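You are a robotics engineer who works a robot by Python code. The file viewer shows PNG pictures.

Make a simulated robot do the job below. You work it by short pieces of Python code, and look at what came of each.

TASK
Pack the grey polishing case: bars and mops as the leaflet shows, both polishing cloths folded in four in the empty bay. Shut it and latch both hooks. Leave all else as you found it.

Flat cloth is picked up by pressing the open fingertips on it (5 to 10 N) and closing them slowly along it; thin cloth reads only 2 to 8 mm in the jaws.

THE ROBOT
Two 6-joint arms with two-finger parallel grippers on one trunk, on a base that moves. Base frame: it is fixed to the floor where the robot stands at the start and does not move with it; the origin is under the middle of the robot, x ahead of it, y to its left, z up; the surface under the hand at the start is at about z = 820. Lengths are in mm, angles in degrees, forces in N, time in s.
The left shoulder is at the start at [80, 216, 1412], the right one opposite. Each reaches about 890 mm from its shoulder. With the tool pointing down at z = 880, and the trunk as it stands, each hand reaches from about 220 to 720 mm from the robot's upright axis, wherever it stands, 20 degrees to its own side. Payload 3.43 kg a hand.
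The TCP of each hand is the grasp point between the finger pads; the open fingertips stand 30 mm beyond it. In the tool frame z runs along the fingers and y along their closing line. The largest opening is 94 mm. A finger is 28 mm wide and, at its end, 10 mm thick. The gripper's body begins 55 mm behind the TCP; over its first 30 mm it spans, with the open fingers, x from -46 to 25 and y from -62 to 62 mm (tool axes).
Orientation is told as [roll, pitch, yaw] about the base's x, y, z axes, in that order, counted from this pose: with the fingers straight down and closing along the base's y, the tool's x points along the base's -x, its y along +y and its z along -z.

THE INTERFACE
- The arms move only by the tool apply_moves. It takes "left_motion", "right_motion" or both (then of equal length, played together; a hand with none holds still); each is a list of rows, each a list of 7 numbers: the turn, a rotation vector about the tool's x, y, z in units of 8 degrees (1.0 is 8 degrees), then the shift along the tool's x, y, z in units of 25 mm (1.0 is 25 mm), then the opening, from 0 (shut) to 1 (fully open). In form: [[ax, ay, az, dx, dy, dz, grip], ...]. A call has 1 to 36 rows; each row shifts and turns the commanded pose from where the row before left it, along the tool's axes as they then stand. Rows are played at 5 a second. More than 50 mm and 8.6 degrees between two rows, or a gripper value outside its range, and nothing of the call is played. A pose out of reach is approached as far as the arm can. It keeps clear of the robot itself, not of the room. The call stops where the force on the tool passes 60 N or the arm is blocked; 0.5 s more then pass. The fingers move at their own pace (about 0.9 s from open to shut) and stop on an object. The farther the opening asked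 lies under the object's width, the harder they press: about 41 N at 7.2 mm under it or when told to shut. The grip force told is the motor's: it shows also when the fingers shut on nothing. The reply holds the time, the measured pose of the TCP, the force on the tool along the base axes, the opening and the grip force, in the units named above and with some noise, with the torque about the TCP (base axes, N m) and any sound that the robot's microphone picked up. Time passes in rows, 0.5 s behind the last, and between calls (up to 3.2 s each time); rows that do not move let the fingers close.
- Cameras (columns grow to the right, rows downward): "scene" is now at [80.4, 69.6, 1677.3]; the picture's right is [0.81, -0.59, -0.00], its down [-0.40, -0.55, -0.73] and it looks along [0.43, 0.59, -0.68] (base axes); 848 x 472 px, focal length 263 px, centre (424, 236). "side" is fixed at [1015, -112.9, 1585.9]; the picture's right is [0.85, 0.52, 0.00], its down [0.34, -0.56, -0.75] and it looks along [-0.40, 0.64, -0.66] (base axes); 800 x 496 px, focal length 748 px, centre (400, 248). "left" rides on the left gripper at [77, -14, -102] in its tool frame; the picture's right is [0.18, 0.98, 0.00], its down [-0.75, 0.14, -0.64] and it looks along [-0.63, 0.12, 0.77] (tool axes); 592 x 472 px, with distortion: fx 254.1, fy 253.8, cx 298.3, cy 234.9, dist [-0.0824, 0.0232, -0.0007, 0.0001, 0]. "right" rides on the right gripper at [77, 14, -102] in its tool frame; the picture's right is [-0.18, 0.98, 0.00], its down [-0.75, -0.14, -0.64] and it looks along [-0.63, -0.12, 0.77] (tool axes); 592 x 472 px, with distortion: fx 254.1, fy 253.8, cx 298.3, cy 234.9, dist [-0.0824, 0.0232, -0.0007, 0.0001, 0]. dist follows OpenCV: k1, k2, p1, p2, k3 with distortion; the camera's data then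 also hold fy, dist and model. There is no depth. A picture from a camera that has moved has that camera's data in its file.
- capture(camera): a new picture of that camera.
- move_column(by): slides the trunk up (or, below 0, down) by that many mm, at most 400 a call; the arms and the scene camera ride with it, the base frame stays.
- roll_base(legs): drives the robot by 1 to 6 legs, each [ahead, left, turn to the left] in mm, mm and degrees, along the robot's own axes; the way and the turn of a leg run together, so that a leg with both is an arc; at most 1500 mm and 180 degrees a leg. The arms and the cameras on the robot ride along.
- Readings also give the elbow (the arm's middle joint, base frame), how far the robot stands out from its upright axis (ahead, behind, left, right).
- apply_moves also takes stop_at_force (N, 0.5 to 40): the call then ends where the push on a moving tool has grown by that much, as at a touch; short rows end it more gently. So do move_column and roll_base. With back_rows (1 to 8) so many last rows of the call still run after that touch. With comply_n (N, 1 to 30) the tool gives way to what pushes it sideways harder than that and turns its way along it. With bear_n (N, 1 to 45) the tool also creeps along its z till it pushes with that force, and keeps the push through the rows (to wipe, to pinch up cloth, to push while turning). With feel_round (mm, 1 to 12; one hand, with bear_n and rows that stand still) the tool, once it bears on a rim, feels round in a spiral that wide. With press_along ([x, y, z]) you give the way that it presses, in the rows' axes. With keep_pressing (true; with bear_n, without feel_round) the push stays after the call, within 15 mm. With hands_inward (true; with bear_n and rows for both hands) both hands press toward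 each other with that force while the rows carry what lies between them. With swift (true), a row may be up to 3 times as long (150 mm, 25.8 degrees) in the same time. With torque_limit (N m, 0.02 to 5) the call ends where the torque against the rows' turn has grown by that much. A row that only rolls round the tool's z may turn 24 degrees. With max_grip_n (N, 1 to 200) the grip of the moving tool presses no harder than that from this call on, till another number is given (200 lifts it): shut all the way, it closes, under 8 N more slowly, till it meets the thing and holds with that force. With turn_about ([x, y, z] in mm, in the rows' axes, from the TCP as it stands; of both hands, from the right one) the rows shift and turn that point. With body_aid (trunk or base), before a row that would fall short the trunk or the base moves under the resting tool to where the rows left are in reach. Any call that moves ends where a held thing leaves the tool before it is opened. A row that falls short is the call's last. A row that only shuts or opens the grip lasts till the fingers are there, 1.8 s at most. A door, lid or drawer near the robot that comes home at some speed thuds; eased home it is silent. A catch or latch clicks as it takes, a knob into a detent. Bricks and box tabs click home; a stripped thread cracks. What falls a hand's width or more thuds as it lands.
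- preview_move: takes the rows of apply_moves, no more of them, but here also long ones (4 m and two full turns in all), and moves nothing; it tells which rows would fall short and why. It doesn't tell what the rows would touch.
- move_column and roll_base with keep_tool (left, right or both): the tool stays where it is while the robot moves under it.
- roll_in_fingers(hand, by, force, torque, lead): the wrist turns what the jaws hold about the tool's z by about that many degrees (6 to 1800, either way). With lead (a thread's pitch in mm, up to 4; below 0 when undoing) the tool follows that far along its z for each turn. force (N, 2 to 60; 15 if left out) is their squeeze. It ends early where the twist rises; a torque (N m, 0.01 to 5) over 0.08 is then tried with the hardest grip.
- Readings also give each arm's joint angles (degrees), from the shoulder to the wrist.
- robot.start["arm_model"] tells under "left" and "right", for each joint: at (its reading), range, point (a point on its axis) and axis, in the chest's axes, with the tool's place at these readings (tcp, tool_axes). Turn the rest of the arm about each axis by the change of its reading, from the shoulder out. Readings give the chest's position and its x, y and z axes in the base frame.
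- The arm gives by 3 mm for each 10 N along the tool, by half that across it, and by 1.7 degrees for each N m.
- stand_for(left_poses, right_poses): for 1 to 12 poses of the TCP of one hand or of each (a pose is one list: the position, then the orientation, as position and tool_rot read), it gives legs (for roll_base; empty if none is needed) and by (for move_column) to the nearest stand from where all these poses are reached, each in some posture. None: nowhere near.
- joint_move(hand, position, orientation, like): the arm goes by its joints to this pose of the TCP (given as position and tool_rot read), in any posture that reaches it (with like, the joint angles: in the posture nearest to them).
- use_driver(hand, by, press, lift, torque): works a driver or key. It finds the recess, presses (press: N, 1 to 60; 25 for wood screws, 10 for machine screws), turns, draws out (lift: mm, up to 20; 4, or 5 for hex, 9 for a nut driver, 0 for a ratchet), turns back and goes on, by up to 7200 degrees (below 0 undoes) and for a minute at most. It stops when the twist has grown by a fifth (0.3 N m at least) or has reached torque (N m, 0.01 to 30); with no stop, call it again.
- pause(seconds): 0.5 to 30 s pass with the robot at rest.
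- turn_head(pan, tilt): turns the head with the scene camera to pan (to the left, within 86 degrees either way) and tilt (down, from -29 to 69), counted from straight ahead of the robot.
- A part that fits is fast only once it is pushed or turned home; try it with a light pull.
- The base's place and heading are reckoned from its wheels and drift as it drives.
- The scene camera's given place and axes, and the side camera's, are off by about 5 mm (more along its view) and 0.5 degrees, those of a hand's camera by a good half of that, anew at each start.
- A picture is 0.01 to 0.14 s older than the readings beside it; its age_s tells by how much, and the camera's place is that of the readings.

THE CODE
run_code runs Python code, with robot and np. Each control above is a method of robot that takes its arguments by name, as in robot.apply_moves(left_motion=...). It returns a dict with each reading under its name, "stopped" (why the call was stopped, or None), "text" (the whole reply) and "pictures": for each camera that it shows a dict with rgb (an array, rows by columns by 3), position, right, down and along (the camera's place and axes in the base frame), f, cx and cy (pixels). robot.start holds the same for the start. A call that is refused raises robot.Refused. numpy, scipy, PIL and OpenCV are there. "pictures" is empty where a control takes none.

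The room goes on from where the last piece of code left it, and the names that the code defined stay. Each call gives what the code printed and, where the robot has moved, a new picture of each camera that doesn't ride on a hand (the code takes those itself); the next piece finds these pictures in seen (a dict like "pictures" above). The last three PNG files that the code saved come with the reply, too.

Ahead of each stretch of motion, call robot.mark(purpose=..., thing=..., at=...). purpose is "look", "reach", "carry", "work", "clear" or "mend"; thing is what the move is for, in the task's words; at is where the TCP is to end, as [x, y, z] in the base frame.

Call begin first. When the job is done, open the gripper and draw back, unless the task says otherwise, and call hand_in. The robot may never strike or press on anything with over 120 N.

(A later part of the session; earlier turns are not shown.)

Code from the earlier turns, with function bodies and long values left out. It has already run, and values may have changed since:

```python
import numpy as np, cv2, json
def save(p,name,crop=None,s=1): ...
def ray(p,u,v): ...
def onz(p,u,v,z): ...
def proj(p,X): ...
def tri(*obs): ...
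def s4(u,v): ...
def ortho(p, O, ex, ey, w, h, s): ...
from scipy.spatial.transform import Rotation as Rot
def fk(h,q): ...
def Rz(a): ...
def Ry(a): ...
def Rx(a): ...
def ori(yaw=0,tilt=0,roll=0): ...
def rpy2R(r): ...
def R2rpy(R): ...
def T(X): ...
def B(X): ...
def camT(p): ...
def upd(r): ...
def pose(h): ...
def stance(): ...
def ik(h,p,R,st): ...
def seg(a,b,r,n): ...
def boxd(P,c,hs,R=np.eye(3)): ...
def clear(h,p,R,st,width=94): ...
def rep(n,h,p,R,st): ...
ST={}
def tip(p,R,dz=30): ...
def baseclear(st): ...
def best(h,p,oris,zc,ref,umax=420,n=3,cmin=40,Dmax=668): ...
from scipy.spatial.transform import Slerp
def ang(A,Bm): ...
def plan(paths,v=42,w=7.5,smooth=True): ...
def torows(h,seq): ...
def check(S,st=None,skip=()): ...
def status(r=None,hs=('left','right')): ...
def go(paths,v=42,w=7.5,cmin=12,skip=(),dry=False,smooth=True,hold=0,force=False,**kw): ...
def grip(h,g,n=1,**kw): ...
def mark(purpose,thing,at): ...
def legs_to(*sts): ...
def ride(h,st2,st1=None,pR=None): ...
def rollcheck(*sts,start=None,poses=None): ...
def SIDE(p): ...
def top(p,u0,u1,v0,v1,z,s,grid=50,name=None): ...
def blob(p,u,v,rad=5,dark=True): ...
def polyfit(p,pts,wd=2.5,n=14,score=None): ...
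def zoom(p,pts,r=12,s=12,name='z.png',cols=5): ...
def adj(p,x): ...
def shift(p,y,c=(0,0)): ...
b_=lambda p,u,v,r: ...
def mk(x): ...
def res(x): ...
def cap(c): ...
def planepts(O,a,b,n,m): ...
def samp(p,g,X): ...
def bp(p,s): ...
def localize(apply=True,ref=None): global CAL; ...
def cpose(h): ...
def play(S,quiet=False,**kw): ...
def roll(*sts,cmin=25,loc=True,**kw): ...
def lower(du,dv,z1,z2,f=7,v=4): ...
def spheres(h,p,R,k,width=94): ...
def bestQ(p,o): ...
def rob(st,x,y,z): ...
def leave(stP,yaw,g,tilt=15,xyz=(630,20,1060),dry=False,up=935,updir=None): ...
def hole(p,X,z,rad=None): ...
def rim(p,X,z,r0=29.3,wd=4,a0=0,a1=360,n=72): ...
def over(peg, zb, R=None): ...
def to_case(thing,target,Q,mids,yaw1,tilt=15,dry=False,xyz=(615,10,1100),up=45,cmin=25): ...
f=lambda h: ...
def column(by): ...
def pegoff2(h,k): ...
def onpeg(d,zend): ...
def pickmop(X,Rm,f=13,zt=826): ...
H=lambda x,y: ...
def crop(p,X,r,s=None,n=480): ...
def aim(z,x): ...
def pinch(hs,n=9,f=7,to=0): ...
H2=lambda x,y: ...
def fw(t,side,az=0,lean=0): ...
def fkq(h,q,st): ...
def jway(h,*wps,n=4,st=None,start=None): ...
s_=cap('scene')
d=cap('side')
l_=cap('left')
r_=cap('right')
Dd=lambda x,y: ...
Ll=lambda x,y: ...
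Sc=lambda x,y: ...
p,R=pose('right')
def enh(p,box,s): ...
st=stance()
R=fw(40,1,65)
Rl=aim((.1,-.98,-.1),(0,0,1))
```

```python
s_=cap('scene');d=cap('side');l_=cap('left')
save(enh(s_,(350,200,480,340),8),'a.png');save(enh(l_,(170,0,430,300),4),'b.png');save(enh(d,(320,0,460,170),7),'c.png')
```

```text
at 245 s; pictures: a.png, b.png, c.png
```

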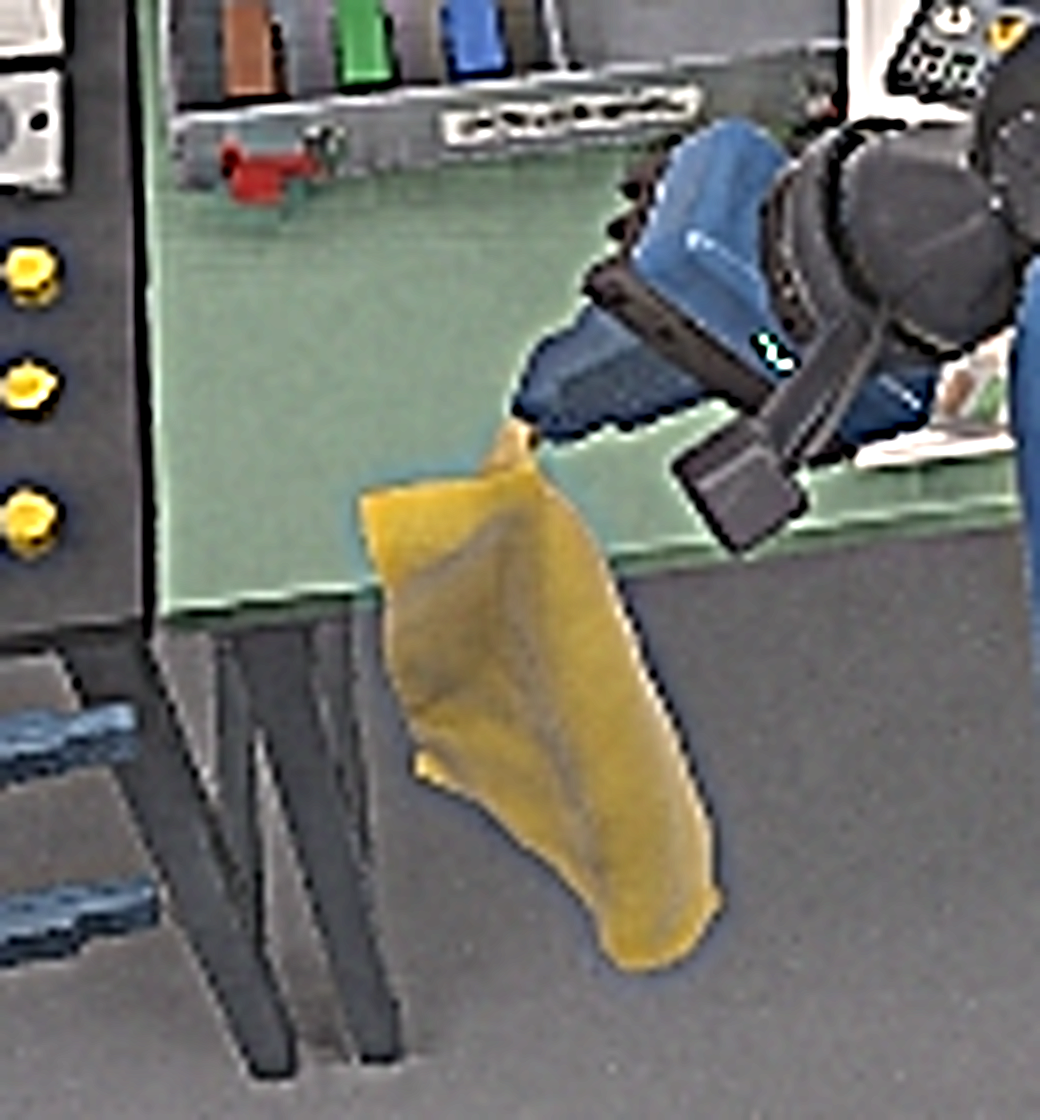

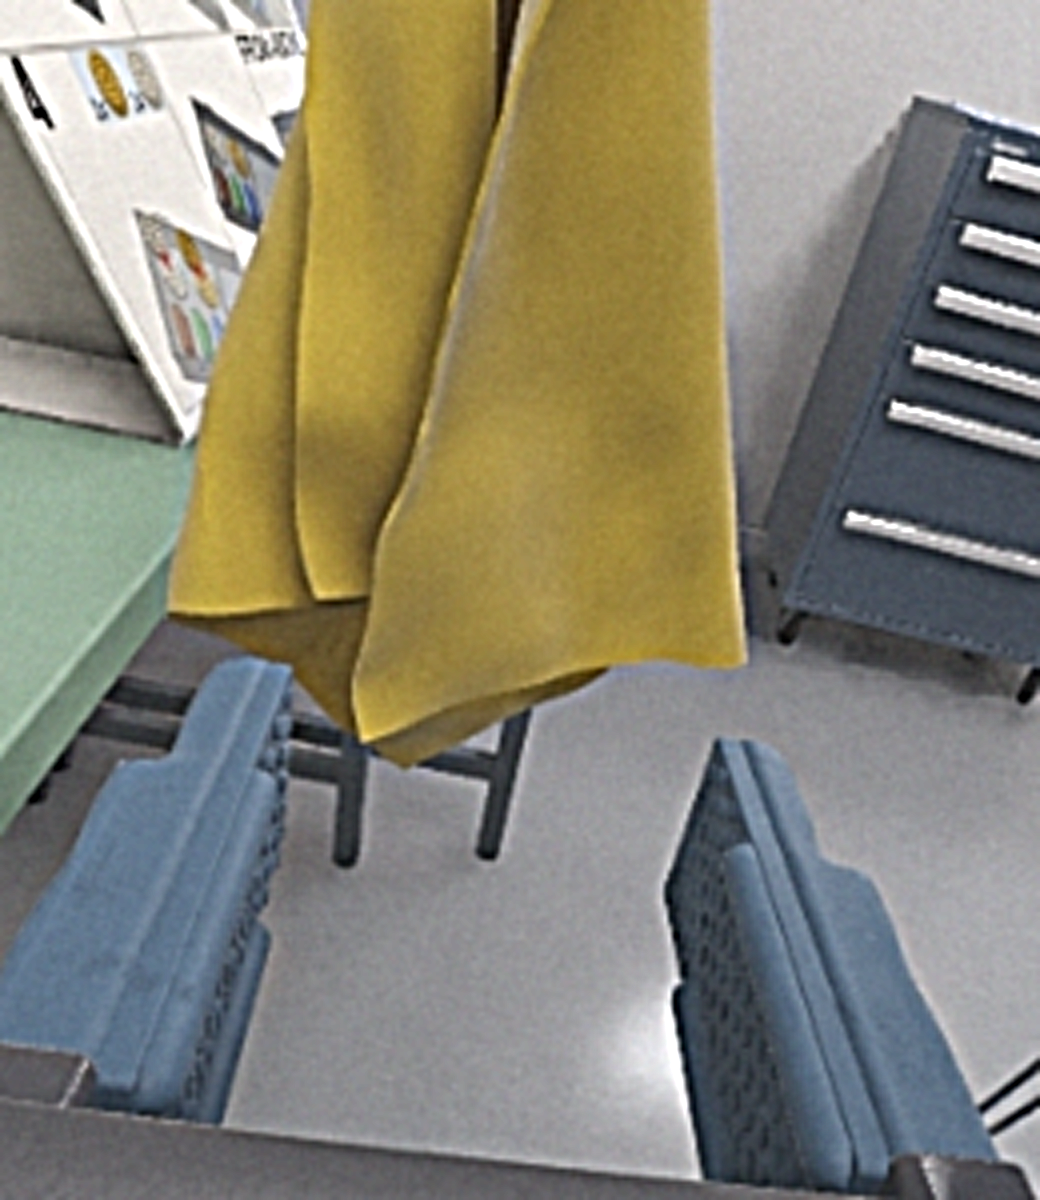

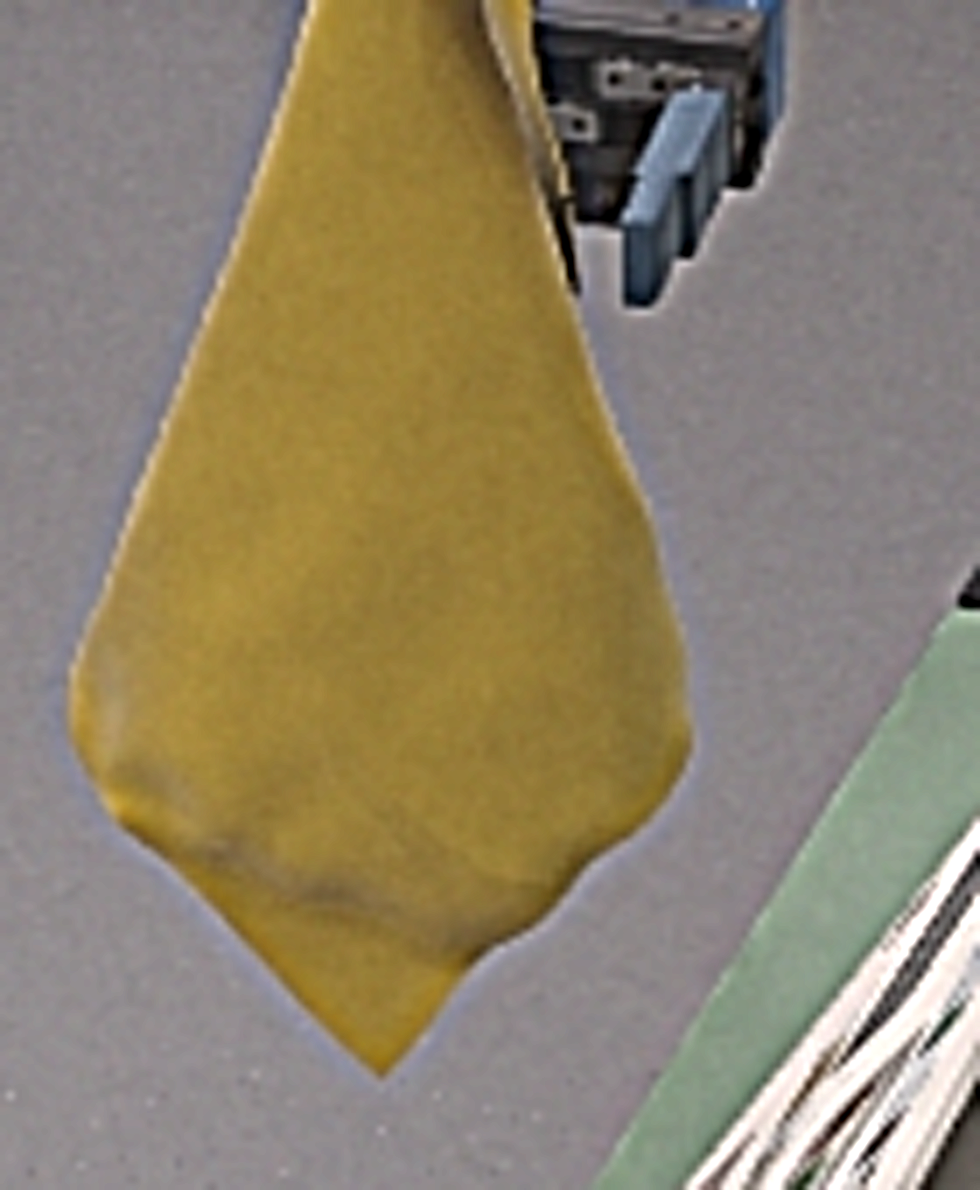

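```python
Sc=lambda x,y:(s_,350+(x+.5)/8-.5,200+(y+.5)/8-.5);Ll=lambda x,y:(l_,170+(x+.5)/4-.5,(y+.5)/4-.5);Dd=lambda x,y:(d,320+(x+.5)/7-.5,(y+.5)/7-.5)
print('B',tri(Ll(360,741),Sc(418,772)));print('C',tri(Ll(408,768),Dd(380,1078)))
print('near fold',tri(Ll(746,665),Sc(640,972)),tri(Ll(746,665),Dd(72,720)));print('far fold',tri(Ll(168,613),Dd(693,745)))
r_=cap('right');save(r_,'a.png',None,2)
# points along the corner's edges: where the left camera's rays meet the head camera's outline
for q in[(355,700),(385,530),(420,440),(480,703),(600,662),(315,600)]:
    o,dd=ray(*Ll(*q));P=o+dd*np.arange(200,330,20)[:,None];print(q,((proj(s_,P)-[350,200])*8).round().astype(int).tolist(),P[0],P[-1])
```

```text
B (array([509.2, 926.6, 841.7]), [4.815763665924631, 4.8157636659249725])
C (array([510.6, 822.6, 762.3]), [1.4386887509028785, 1.4386887509028121])
near fold (array([407.4, 848.9, 850.7]), [0.015235906042020875, 0.015235906042124499]) (array([408.5, 842.8, 845.8]), [3.089060266583627, 3.089060266583792])
far fold (array([578. , 888.4, 846.1]), [1.322204118038174, 1.3222041180380077])
(355, 700) [[267, 731], [312, 730], [355, 729], [397, 728], [438, 727], [478, 726], [517, 725]] [505.5 981.4 892.4] [524.  882.6 826.9]
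(385, 530) [[298, 695], [346, 691], [394, 687], [440, 683], [486, 679], [530, 676], [573, 672]] [505.8 966.2 919.9] [524.5 858.3 870.9]
(420, 440) [[311, 684], [362, 679], [412, 674], [460, 669], [508, 664], [555, 659], [601, 655]] [502.5 959.6 934.9] [519.2 847.7 894.8]
(480, 703) [[280, 782], [327, 786], [373, 789], [417, 793], [460, 796], [503, 799], [544, 802]] [482.3 977.  895.2] [486.8 875.5 831.2]
(600, 662) [[296, 821], [345, 828], [394, 834], [441, 841], [487, 848], [533, 854], [578, 860]] [461.6 970.8 906.2] [453.8 865.7 848.8]
(315, 600) [[278, 687], [324, 683], [369, 678], [413, 674], [455, 670], [497, 666], [537, 662]] [516.  974.5 907.4] [540.8 871.6 850.9]
at 245 s; pictures: a.png
```

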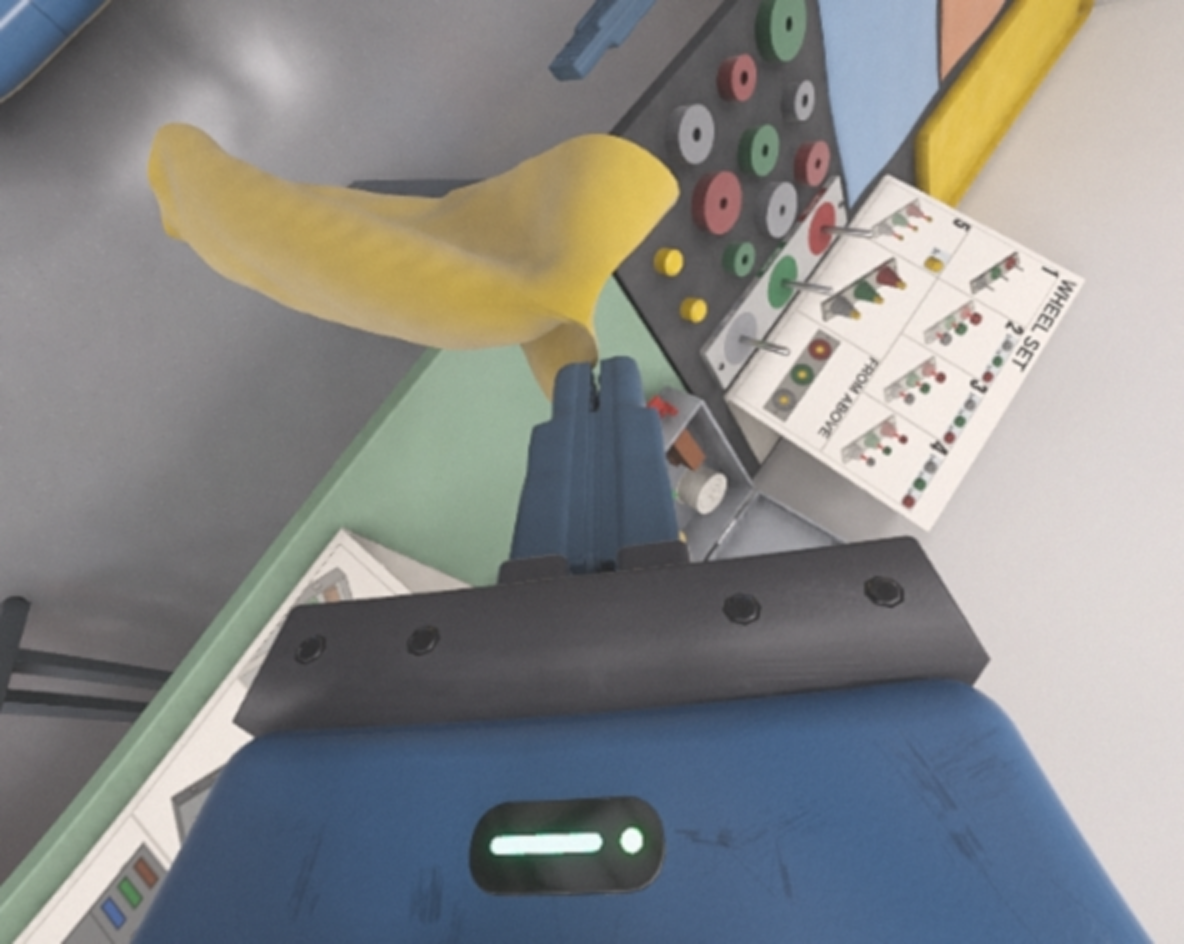

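```python
print('lobe',tri((r_,340,95),Sc(360,495)))
lB=Ll(360,741);lprev=l_
Rl=aim((-.36,-.93,-.05),(0,0,1));G=np.array([497,918,854.])
mark("reach","second corner of the yellow polishing cloth",G-Rl[:,2]*15)
r=go({'left':[(G-Rl[:,2]*65+[0,0,8],Rl,.5)]},v=30,w=6)
l_=cap('left');s_=cap('scene');save(enh(l_,(170,0,430,300),4),'b.png');save(enh(s_,(350,200,480,340),8),'a.png')
```

```text
lobe (array([ 504.3,  929.4, 1076.6]), [4.553351665315757, 4.553351665315764])
check {'left': {'rows': 7, 'clear': (285, 'leaflet', 3), 'D': 665, 'bad': [(4, 'out'), (5, 'out'), (6, 'out')]}}
Traceback (most recent call last):
  File "code82", line 6, in <module>
    r=go({'left':[(G-Rl[:,2]*65+[0,0,8],Rl,.5)]},v=30,w=6)
AssertionError: path not clear
at 245 s; pictures: none, as the robot has not moved
```

```python
st=stance();Bc=np.array([509,927,842.]);T0=np.array([520,860,1090.])
for az,tp in[(65,(470,860,1110)),(65,(480,830,1120)),(75,(480,860,1090)),(80,(490,860,1070)),(80,(490,900,1085))]:
    R=fw(40,1,az);k=ik('right',tip(tp,R),R,st);Q=Rz(az-65)
    Gn=np.array(tp)+Q@(G-T0);out=[]
    for a in(-21,-10):
        Rl_=Rz(a+az-65)@aim((0,-1,-.12),(0,0,1))
        for b in(65,15):
            kl=ik('left',Gn-Rl_[:,2]*b,Rl_,st);out.append(None if kl is None else (round(kl['D']),round(kl['q'][5])))
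    print(az,tp,k['q'].round(),k['ok'],Gn,out)
```

```text
65 (470, 860, 1110) [  -7.    5.    0.  140.   37. -115.   57.] True [447. 918. 874.] [(660, -111), (652, -106), (631, -105), (628, -98)]
65 (480, 830, 1120) [  -0.    7.    0.  139.   41. -119.   55.] False [457. 888. 884.] [(657, -108), (651, -102), (626, -101), (625, -94)]
75 (480, 860, 1090) [  -4.    7.    0.  132.   42. -116.   46.] False [447.3 913.1 854. ] [(649, -104), (646, -97), (621, -97), (624, -89)]
80 (490, 860, 1070) [  -3.    7.    0.  126.   43. -115.   39.] True [452.8 910.1 834. ] [(656, -99), (655, -92), (629, -92), (634, -83)]
80 (490, 900, 1085) [ -10.   10.    0.  127.   41. -113.   45.] True [452.8 950.1 849. ] [(648, -105), (645, -98), (621, -98), (623, -90)]
at 245 s; pictures: none, as the robot has not moved
```

```python
T1=np.array([485,885,1078.]);R=fw(40,1,80);G1=T1+Rz(15)@(G-T0);Rl=Rz(-8)@aim((0,-1,-.1),(0,0,1));print(G1)
mark("reach","second corner of the yellow polishing cloth",G1-Rl[:,2]*15)
r=go({'right':[(tip(T1,R),R,0)],'left':[(G1-Rl[:,2]*75+[0,0,10],Rl,.5)]},v=16,w=4,hold=3)
```

```text
[447.8 935.1 842. ]
right [ 481.5  867.4 1100.9] [ 40.    0.2 -10. ] w 1.4 g 40.8 F [-0.  -1.3  1. ]
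left [ 458.1 1010.1  859.7] [-0.4 84.2 81.5] w 47.7 g 0.1 F [ 0.5 -0.9  5.4]
t 246.9 stopped None stance [  44.9  903.9    0.4 1412.3]
  > left joints allow a turn about the tool's z of: [230.0, -110.0]
  > right joints allow a turn about the tool's z of: [120.0, -210.0]
  > stops so far: 1
at 247 s; pictures: scene, side
```

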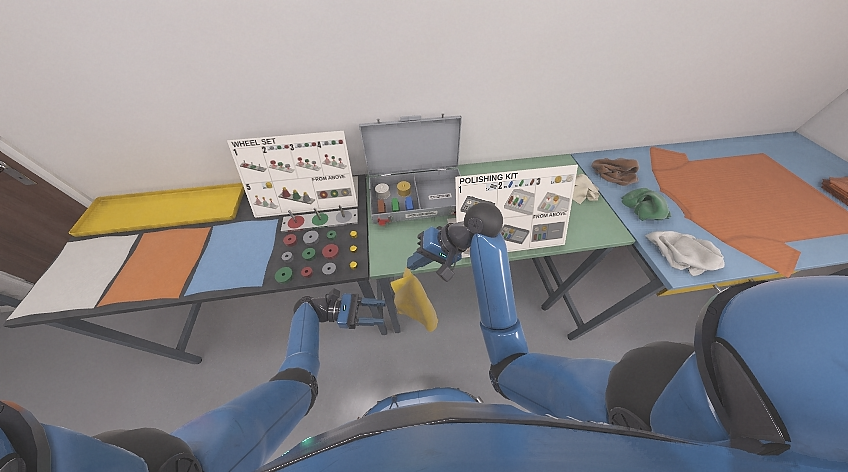

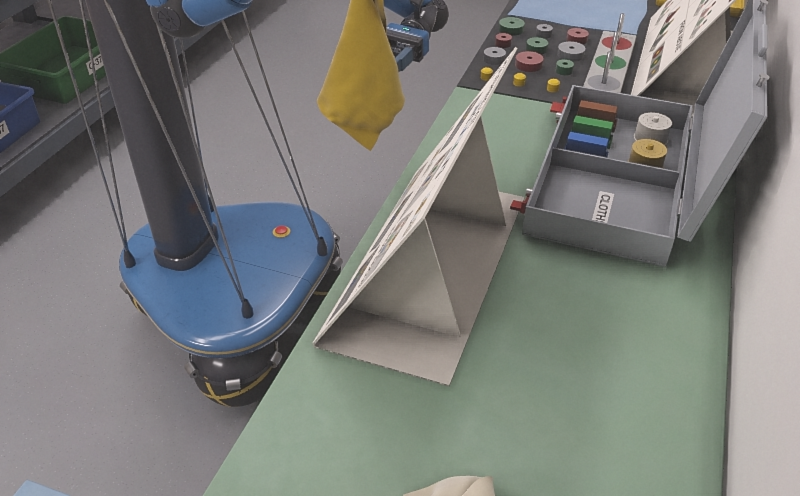

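```python
l_=cap('left');s_=cap('scene');save(enh(l_,(170,0,430,300),4),'b.png');save(enh(s_,(340,210,470,350),8),'a.png')
```

```text
at 248 s; pictures: b.png, a.png
```

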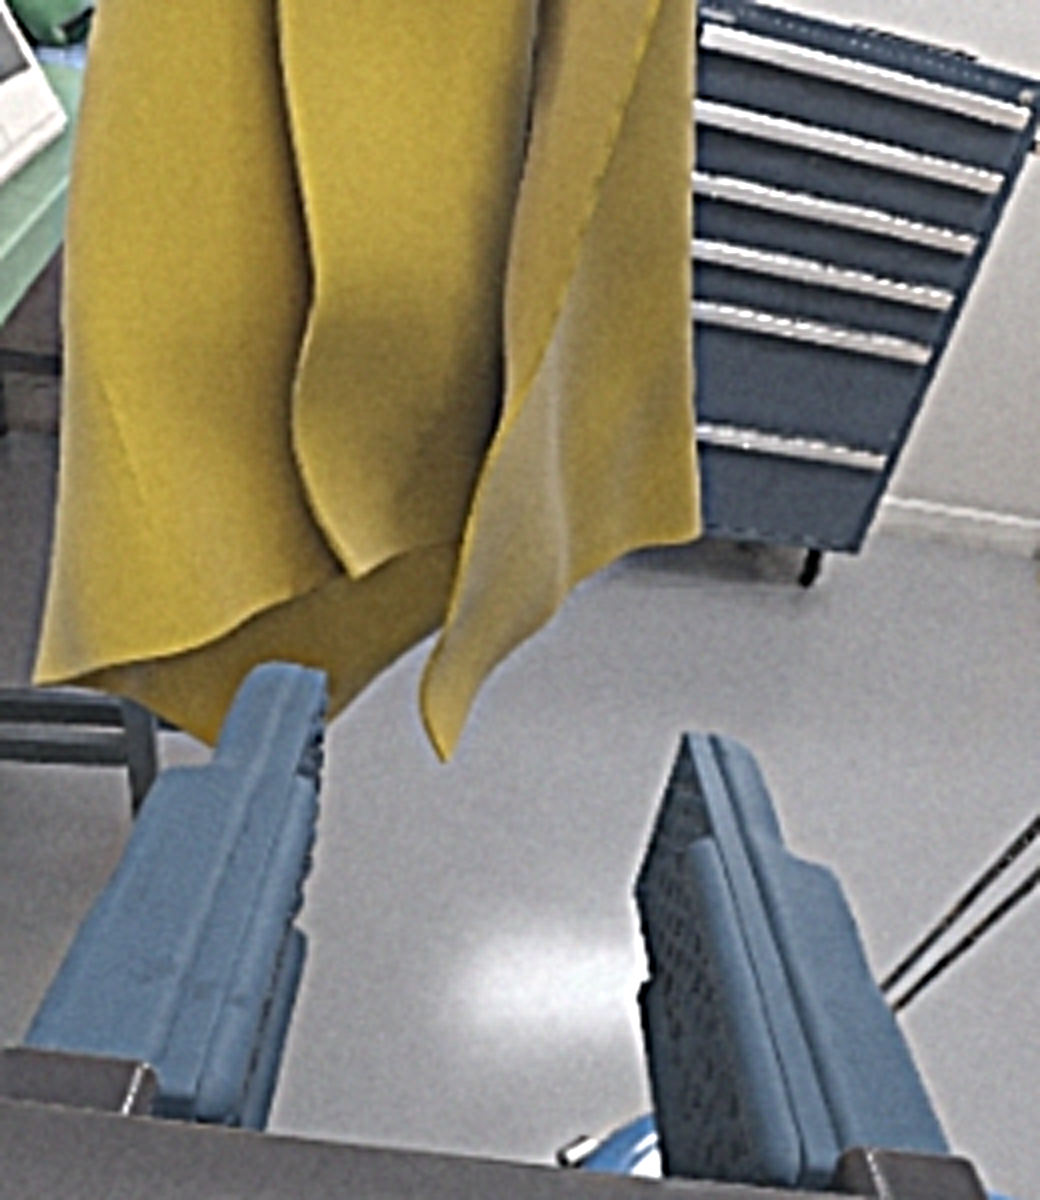

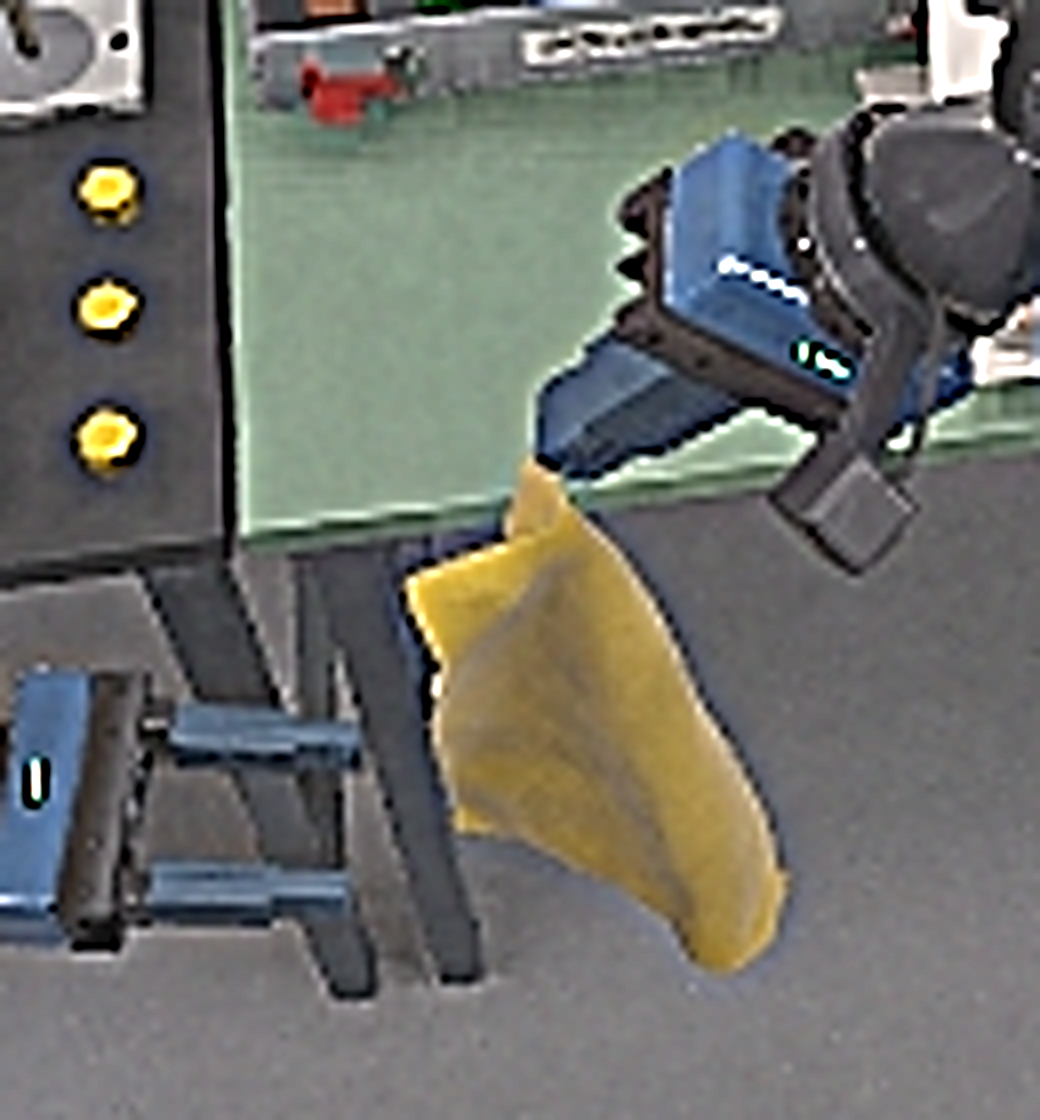

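```python
Sc=lambda x,y:(s_,340+(x+.5)/8-.5,210+(y+.5)/8-.5);Ll=lambda x,y:(l_,170+(x+.5)/4-.5,(y+.5)/4-.5)
p,R=pose('left');w=ST['left_gripper_width']
tips=[p+R@np.array([13,s*(w/2+5),30]) for s in(-1,1)];print(tips,(proj(s_,tips)-[340,210]+.5)*8-.5)
Bq,e=tri(Ll(445,764),Sc(455,830));print(Bq,e,R.T@(Bq-p))
for q in[(420,690),(500,670),(565,595),(360,578)]:
    o,dd=ray(*Ll(*q));P=o+dd*np.arange(170,270,20)[:,None];print(q,((proj(s_,P)-[340,210])*8).round().astype(int).tolist(),((P-p)@R).round().tolist())
```

```text
[array([482.3, 975.2, 869.6]), array([425.2, 983.3, 869.6])] [[375.9 730.7]
 [362.  876.7]]
[455.8 948.1 831.9] [3.7191357147419155, 3.719135714741819] [-21.4  -6.4  64.2]
(420, 690) [[422, 771], [467, 781], [511, 791], [554, 800], [596, 809]] [[1.0, -16.0, 50.0], [-8.0, -16.0, 68.0], [-17.0, -17.0, 86.0], [-26.0, -17.0, 104.0], [-34.0, -17.0, 122.0]]
(500, 670) [[425, 798], [470, 810], [515, 823], [560, 835], [603, 847]] [[6.0, -4.0, 52.0], [-2.0, -3.0, 71.0], [-11.0, -1.0, 89.0], [-19.0, -0.0, 107.0], [-27.0, 1.0, 125.0]]
(565, 595) [[435, 808], [482, 822], [530, 835], [576, 849], [622, 862]] [[19.0, 4.0, 57.0], [12.0, 7.0, 75.0], [5.0, 9.0, 94.0], [-2.0, 11.0, 113.0], [-9.0, 13.0, 131.0]]
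(360, 578) [[439, 730], [486, 735], [532, 740], [578, 745], [622, 750]] [[16.0, -28.0, 56.0], [9.0, -30.0, 75.0], [1.0, -31.0, 93.0], [-6.0, -33.0, 112.0], [-13.0, -34.0, 131.0]]
at 248 s; pictures: none, as the robot has not moved
```

```python
c,R=cpose('left')
r=go({'left':[(c+R@[-9,-6,25],R,.38),(c+R@[-9,-6,68],R,.38)]},v=18)
l_=cap('left');save(enh(l_,(170,0,430,300),3),'a.png')
```

```text
left [454.8 942.5 843.6] [ 0.9 84.2 82.8] w 35.8 g 0.0 F [-0.2 -1.   4.7]
t 249.2 stopped None stance [  44.9  903.9    0.4 1412.3]
  > left joints allow a turn about the tool's z of: [220.0, -110.0]
  > stops so far: 1
at 250 s; pictures: scene, side, a.png
```

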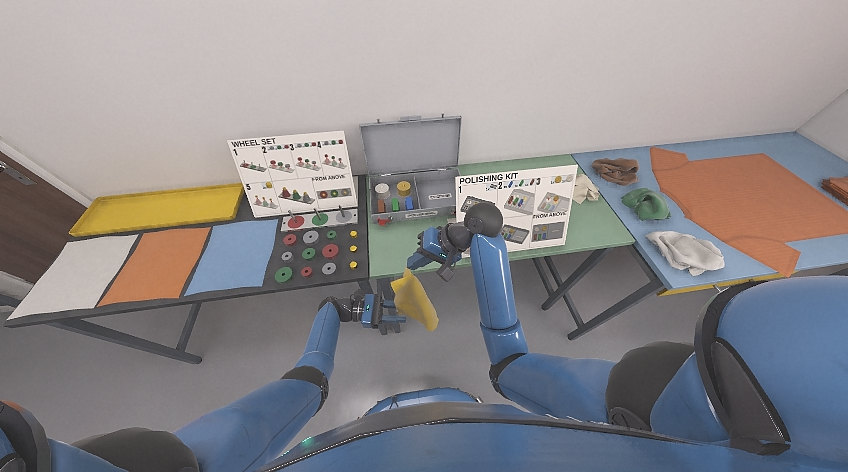

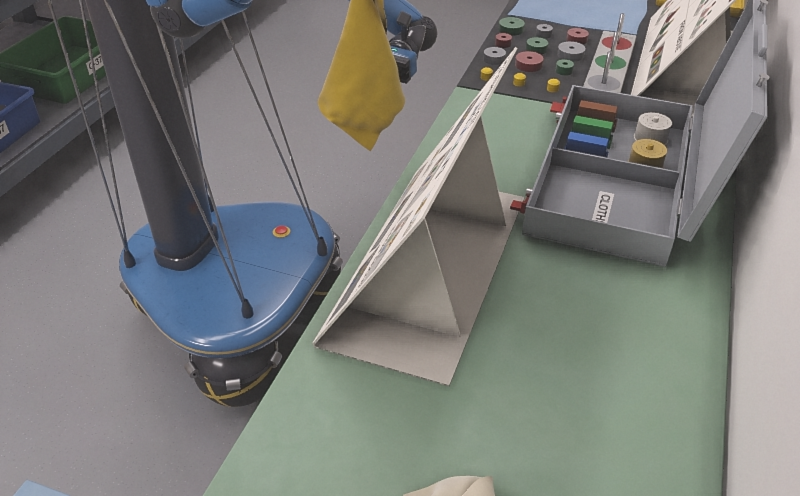

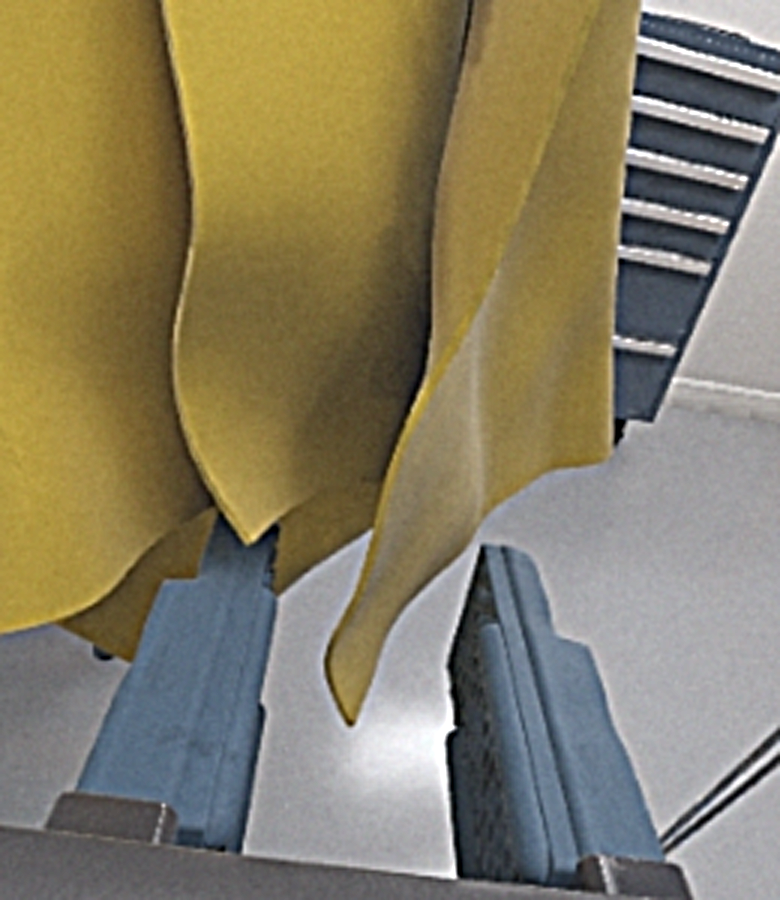

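```python
lp=Ll(445,764)
l_old=dict(lp[0]);
```

```text
at 250 s; pictures: none, as the robot has not moved
```

```python
p,R=pose('left')
# the earlier left picture's pose: 68 mm back along the fingers
prev=dict(l_);prev['position']=l_['position']-R@np.array([-9,-6,68.])
for n,a,b in[('B',(445,764),(350,725)),('D',(360,578),(248,545))]:
    X,e=tri((prev,170+a[0]/4,a[1]/4),(l_,170+b[0]/3,b[1]/3));print(n,R.T@(X-p),e)
```

```text
B [-14.7  -3.9   2.4] [0.38149500685120563, 0.3814950068511139]
D [ 20.9 -23.9  -1.7] [1.018315807860698, 1.0183158078605785]
at 250 s; pictures: none, as the robot has not moved
```

```python
r=grip('left',0,max_grip_n=200)
l_=cap('left');save(enh(l_,(170,0,430,300),3),'a.png')
st=stance()
# curtain poses
for t in(40,55):
  for u,z in[(540,1080),(560,1100)]:
    for h,v,sd_ in[('left',1030,-1),('right',790,1)]:
        k=ik(h,tip((u,v,z),fw(t,sd_)),fw(t,sd_),st);print(t,u,z,h,k['q'].round(),k['ok'])
```

```text
left [454.8 942.9 843.6] [ 1.1 84.2 83.1] w 4.3 g 41.1 F [ 0.5 -1.1  4.2]
t 251.5 stopped None stance [  44.8  903.9    0.4 1412.3]
  > left joints allow a turn about the tool's z of: [220.0, -110.0]
  > stops so far: 1
40 540 1080 left [-19.   0.   0. 137. -12. -99. 103.] True
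40 540 1080 right [-21.   1.   0. 137. -14. -99. 104.] True
40 560 1100 left [ -18.    6.    0.  136.  -11. -102.  101.] True
40 560 1100 right [ -19.    6.    0.  136.  -13. -103.  102.] True
55 540 1080 left [-22. -11.   0. 139. -18. -76. 108.] True
55 540 1080 right [-24. -11.   0. 138. -20. -76. 110.] True
55 560 1100 left [-21.  -6.   0. 138. -17. -80. 105.] True
55 560 1100 right [-22.  -5.   0. 138. -19. -80. 107.] True
at 253 s; pictures: scene, side, a.png
```

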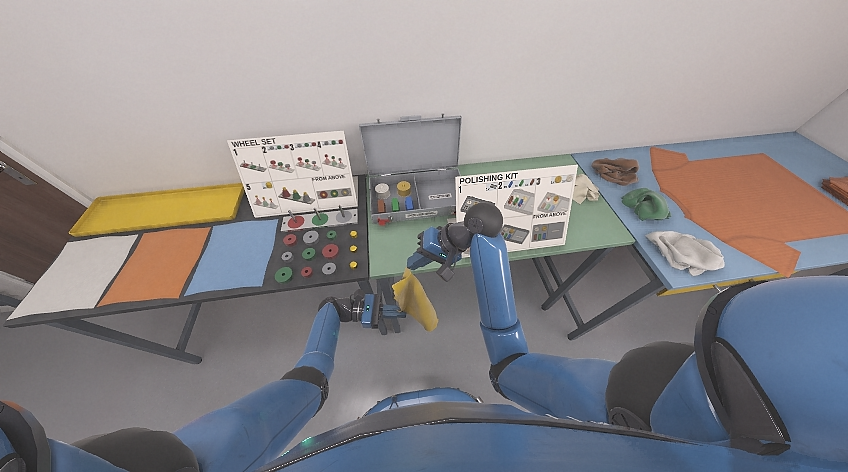

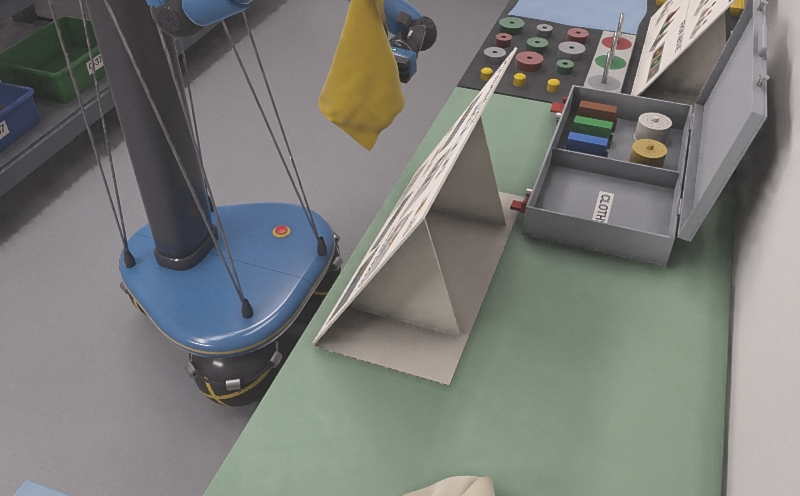

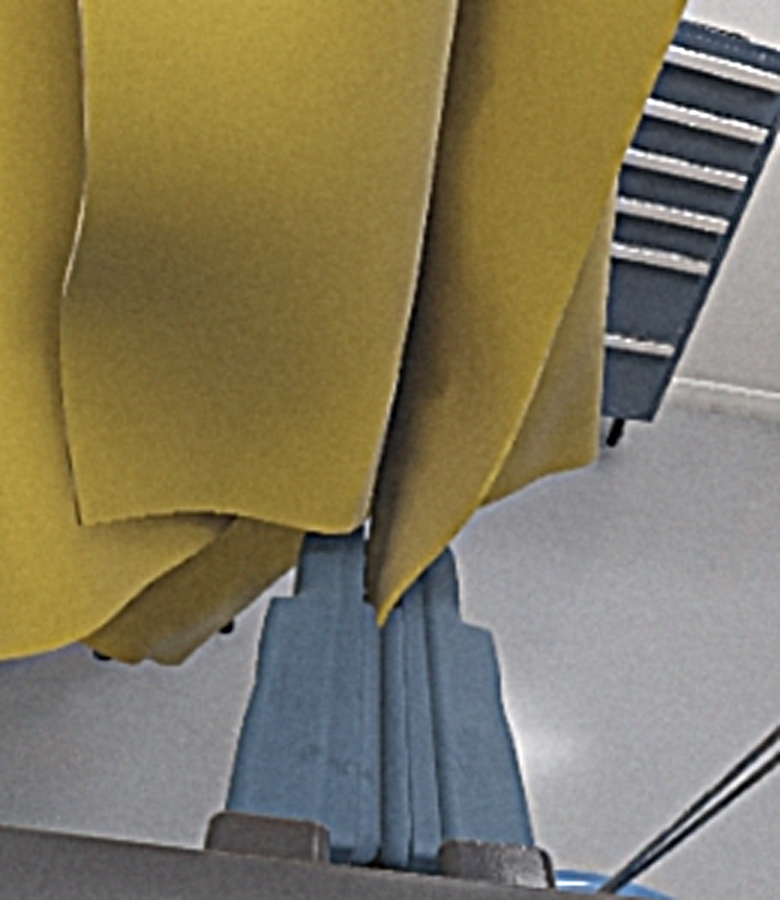

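```python
def tips(h): p,R=cpose(h);return p+30*R[:,2]
def arcs(spec):
    """spec {hand:(list of fingertip points, final R, grip)}; orientation blends evenly"""
    out={}
    for h,(P,R1,g) in spec.items():
        sl=Slerp([0,1],Rot.from_matrix([cpose(h)[1],R1]));n=len(P)
        out[h]=[(tip(q,sl((i+1)/n).as_matrix()),sl((i+1)/n).as_matrix(),g) for i,q in enumerate(P)]
    return out
paths=arcs({'left':([(470,975,880),(495,1015,935),(520,1028,1000),(540,1022,1070)],fw(45,-1),0),
            'right':([(495,862,1078),(510,838,1076),(525,812,1073),(540,792,1070)],fw(45,1),0)})
S=go(paths,dry=True,v=30,w=6);c=check(S)
print([round(np.linalg.norm(a[0]+30*a[1][:,2]-b[0]-30*b[1][:,2])) for a,b in zip(S['left'],S['right'])])
if not c['left']['bad'] and not c['right']['bad'] and c['arms']>10:
    mark("work","yellow polishing cloth",paths['left'][-1][0]);play(S)
```

```text
check {'left': {'rows': 19, 'clear': (266, 'leaflet', 0), 'D': 650, 'bad': []}, 'right': {'rows': 19, 'clear': (212, 'leaflet', 18), 'D': 367, 'bad': []}, 'arms': 14}
[240, 235, 231, 229, 228, 226, 224, 224, 225, 225, 224, 224, 225, 226, 226, 226, 227, 229, 230]
left [ 518.2 1023.5 1090.9] [-44.9  -0.1  90. ] w 4.5 g 40.3 F [-0.1  0.5  0.8]
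right [ 518.9  793.8 1091.3] [ 44.9  -0.3 -90. ] w 1.4 g 41.1 F [ 0.5 -0.8 -1.6]
t 257.6 stopped None stance [  44.7  904.     0.4 1412.3]
  > left joints allow a turn about the tool's z of: [270.0, -60.0]
  > right joints allow a turn about the tool's z of: [60.0, -270.0]
  > stops so far: 1
at 258 s; pictures: scene, side
```

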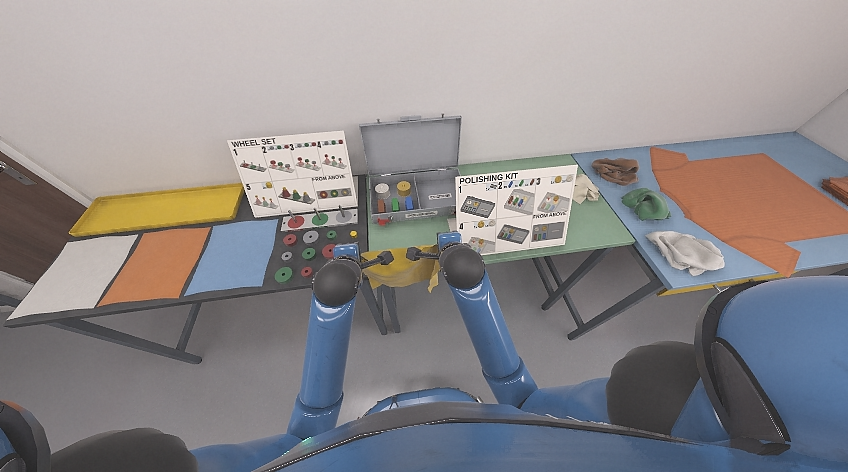

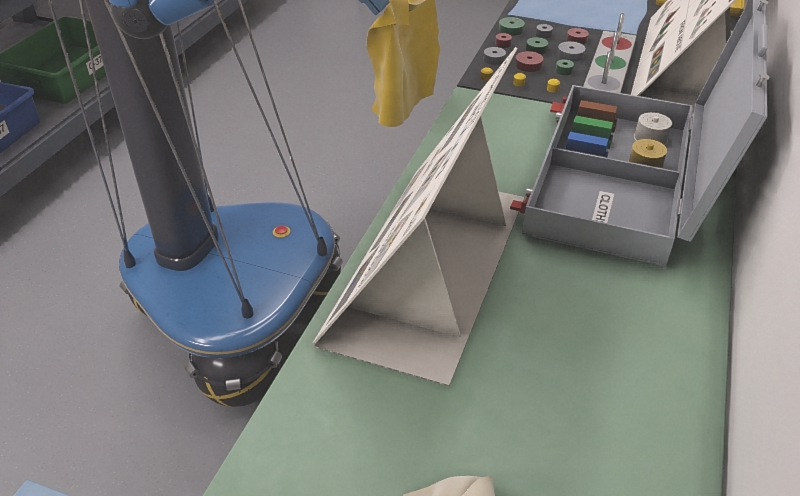

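```python
def look4():
    global s_,d,l_,r_
    s_=cap('scene');d=cap('side');l_=cap('left');r_=cap('right')
look4()
save(np.hstack([enh(l_,(0,0,592,300),1.4),enh(r_,(0,0,592,300),1.4)]),'a.png')
save(enh(s_,(320,215,490,320),8),'b.png');save(enh(d,(340,0,470,140),7),'c.png')
```

```text
at 264 s; pictures: a.png, b.png, c.png
```

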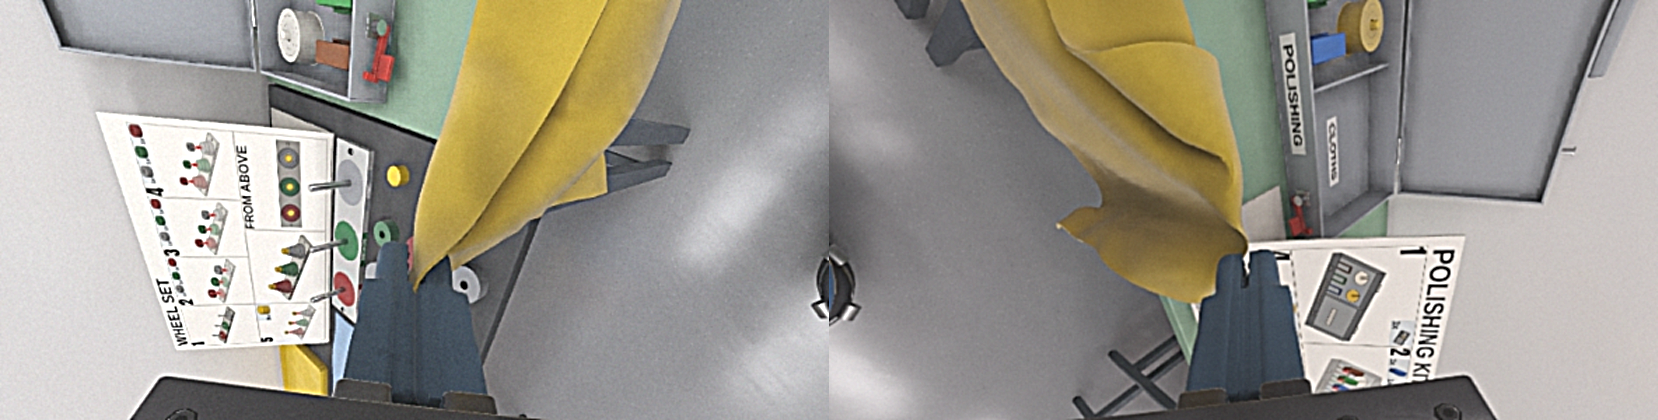

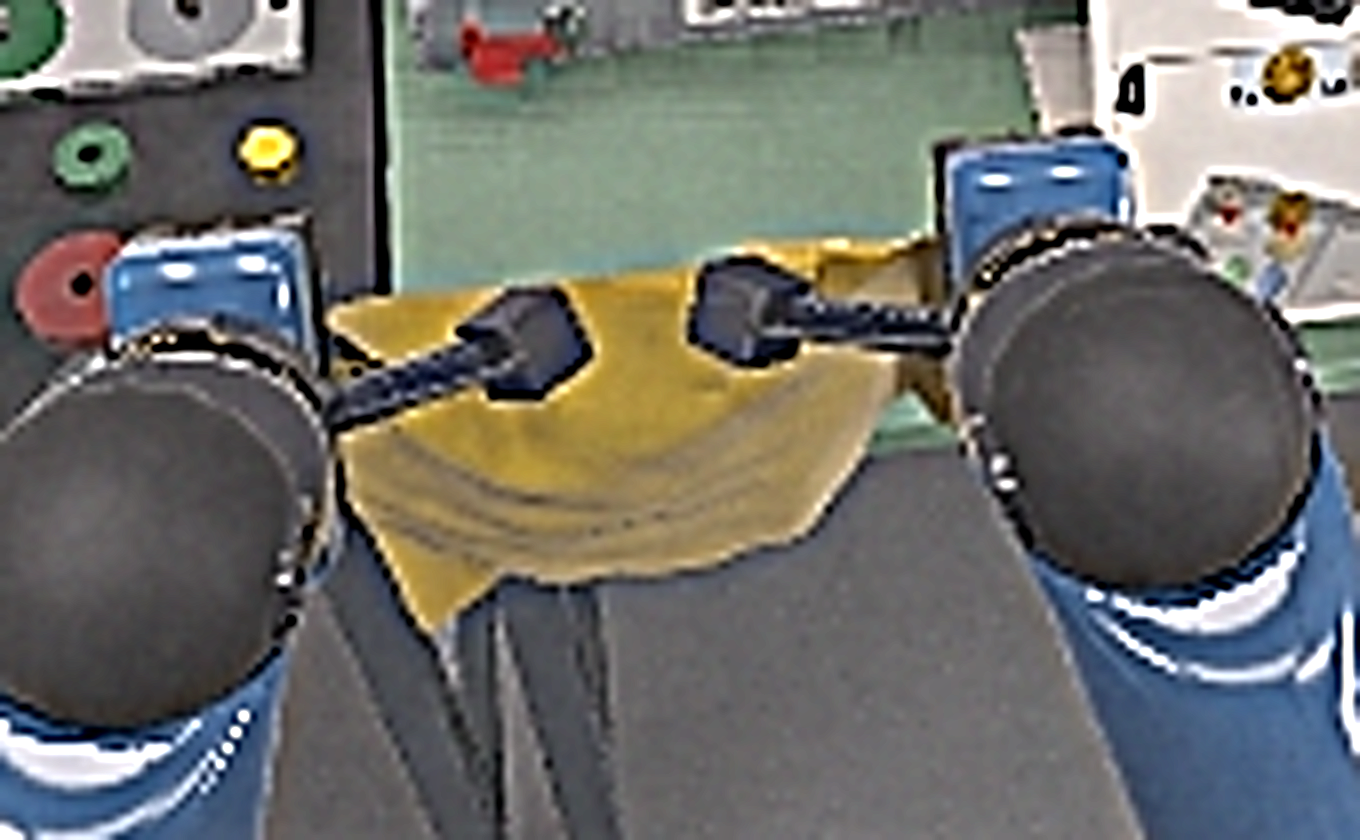

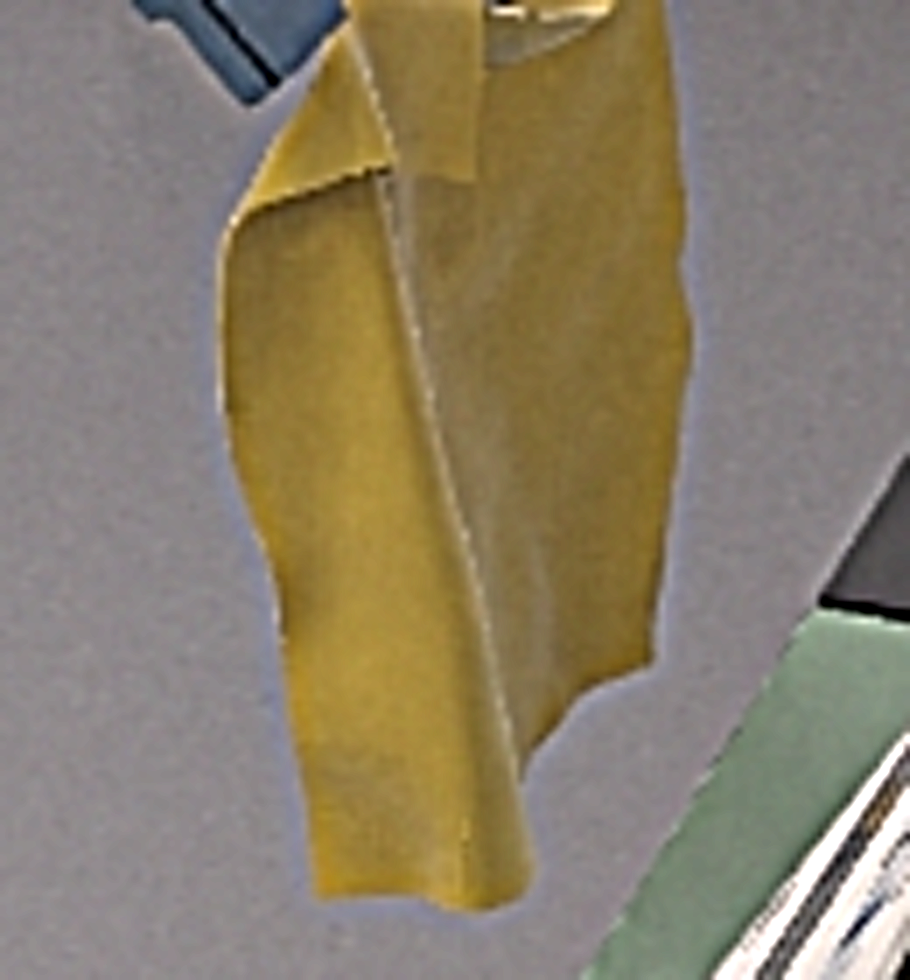

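```python
save(enh(r_,(60,0,400,240),4),'a.png');save(enh(l_,(240,0,520,230),4),'b.png')
Dd=lambda x,y:(d,340+(x+.5)/7-.5,(y+.5)/7-.5);Sc=lambda x,y:(s_,320+(x+.5)/8-.5,215+(y+.5)/8-.5)
print('C',tri(Dd(655,662),Sc(432,635),(l_,608/1.4,192/1.4)));print('D',tri(Dd(315,897),(r_,(1057-829)/1.4,226/1.4)))
o,dd=ray(*Dd(475,180));P=o+dd*np.arange(1200,1400,25)[:,None];print(P.round().tolist(),((proj(r_,P)-[60,0])*4).round().tolist())
```

```text
C (array([ 554.7, 1027.1,  788.6]), [6.947970102771217, 6.1024746739600735, 3.697721698631581])
D (array([537.8, 784.4, 849. ]), [9.08290109549841, 9.082901095498602])
[[611.0, 726.0, 1085.0], [603.0, 747.0, 1074.0], [596.0, 769.0, 1064.0], [588.0, 790.0, 1053.0], [580.0, 811.0, 1043.0], [573.0, 833.0, 1032.0], [565.0, 854.0, 1022.0], [557.0, 875.0, 1011.0]] [[1277.0, 909.0], [1214.0, 831.0], [1143.0, 746.0], [1064.0, 651.0], [976.0, 547.0], [878.0, 431.0], [769.0, 305.0], [647.0, 165.0]]
at 264 s; pictures: a.png, b.png
```

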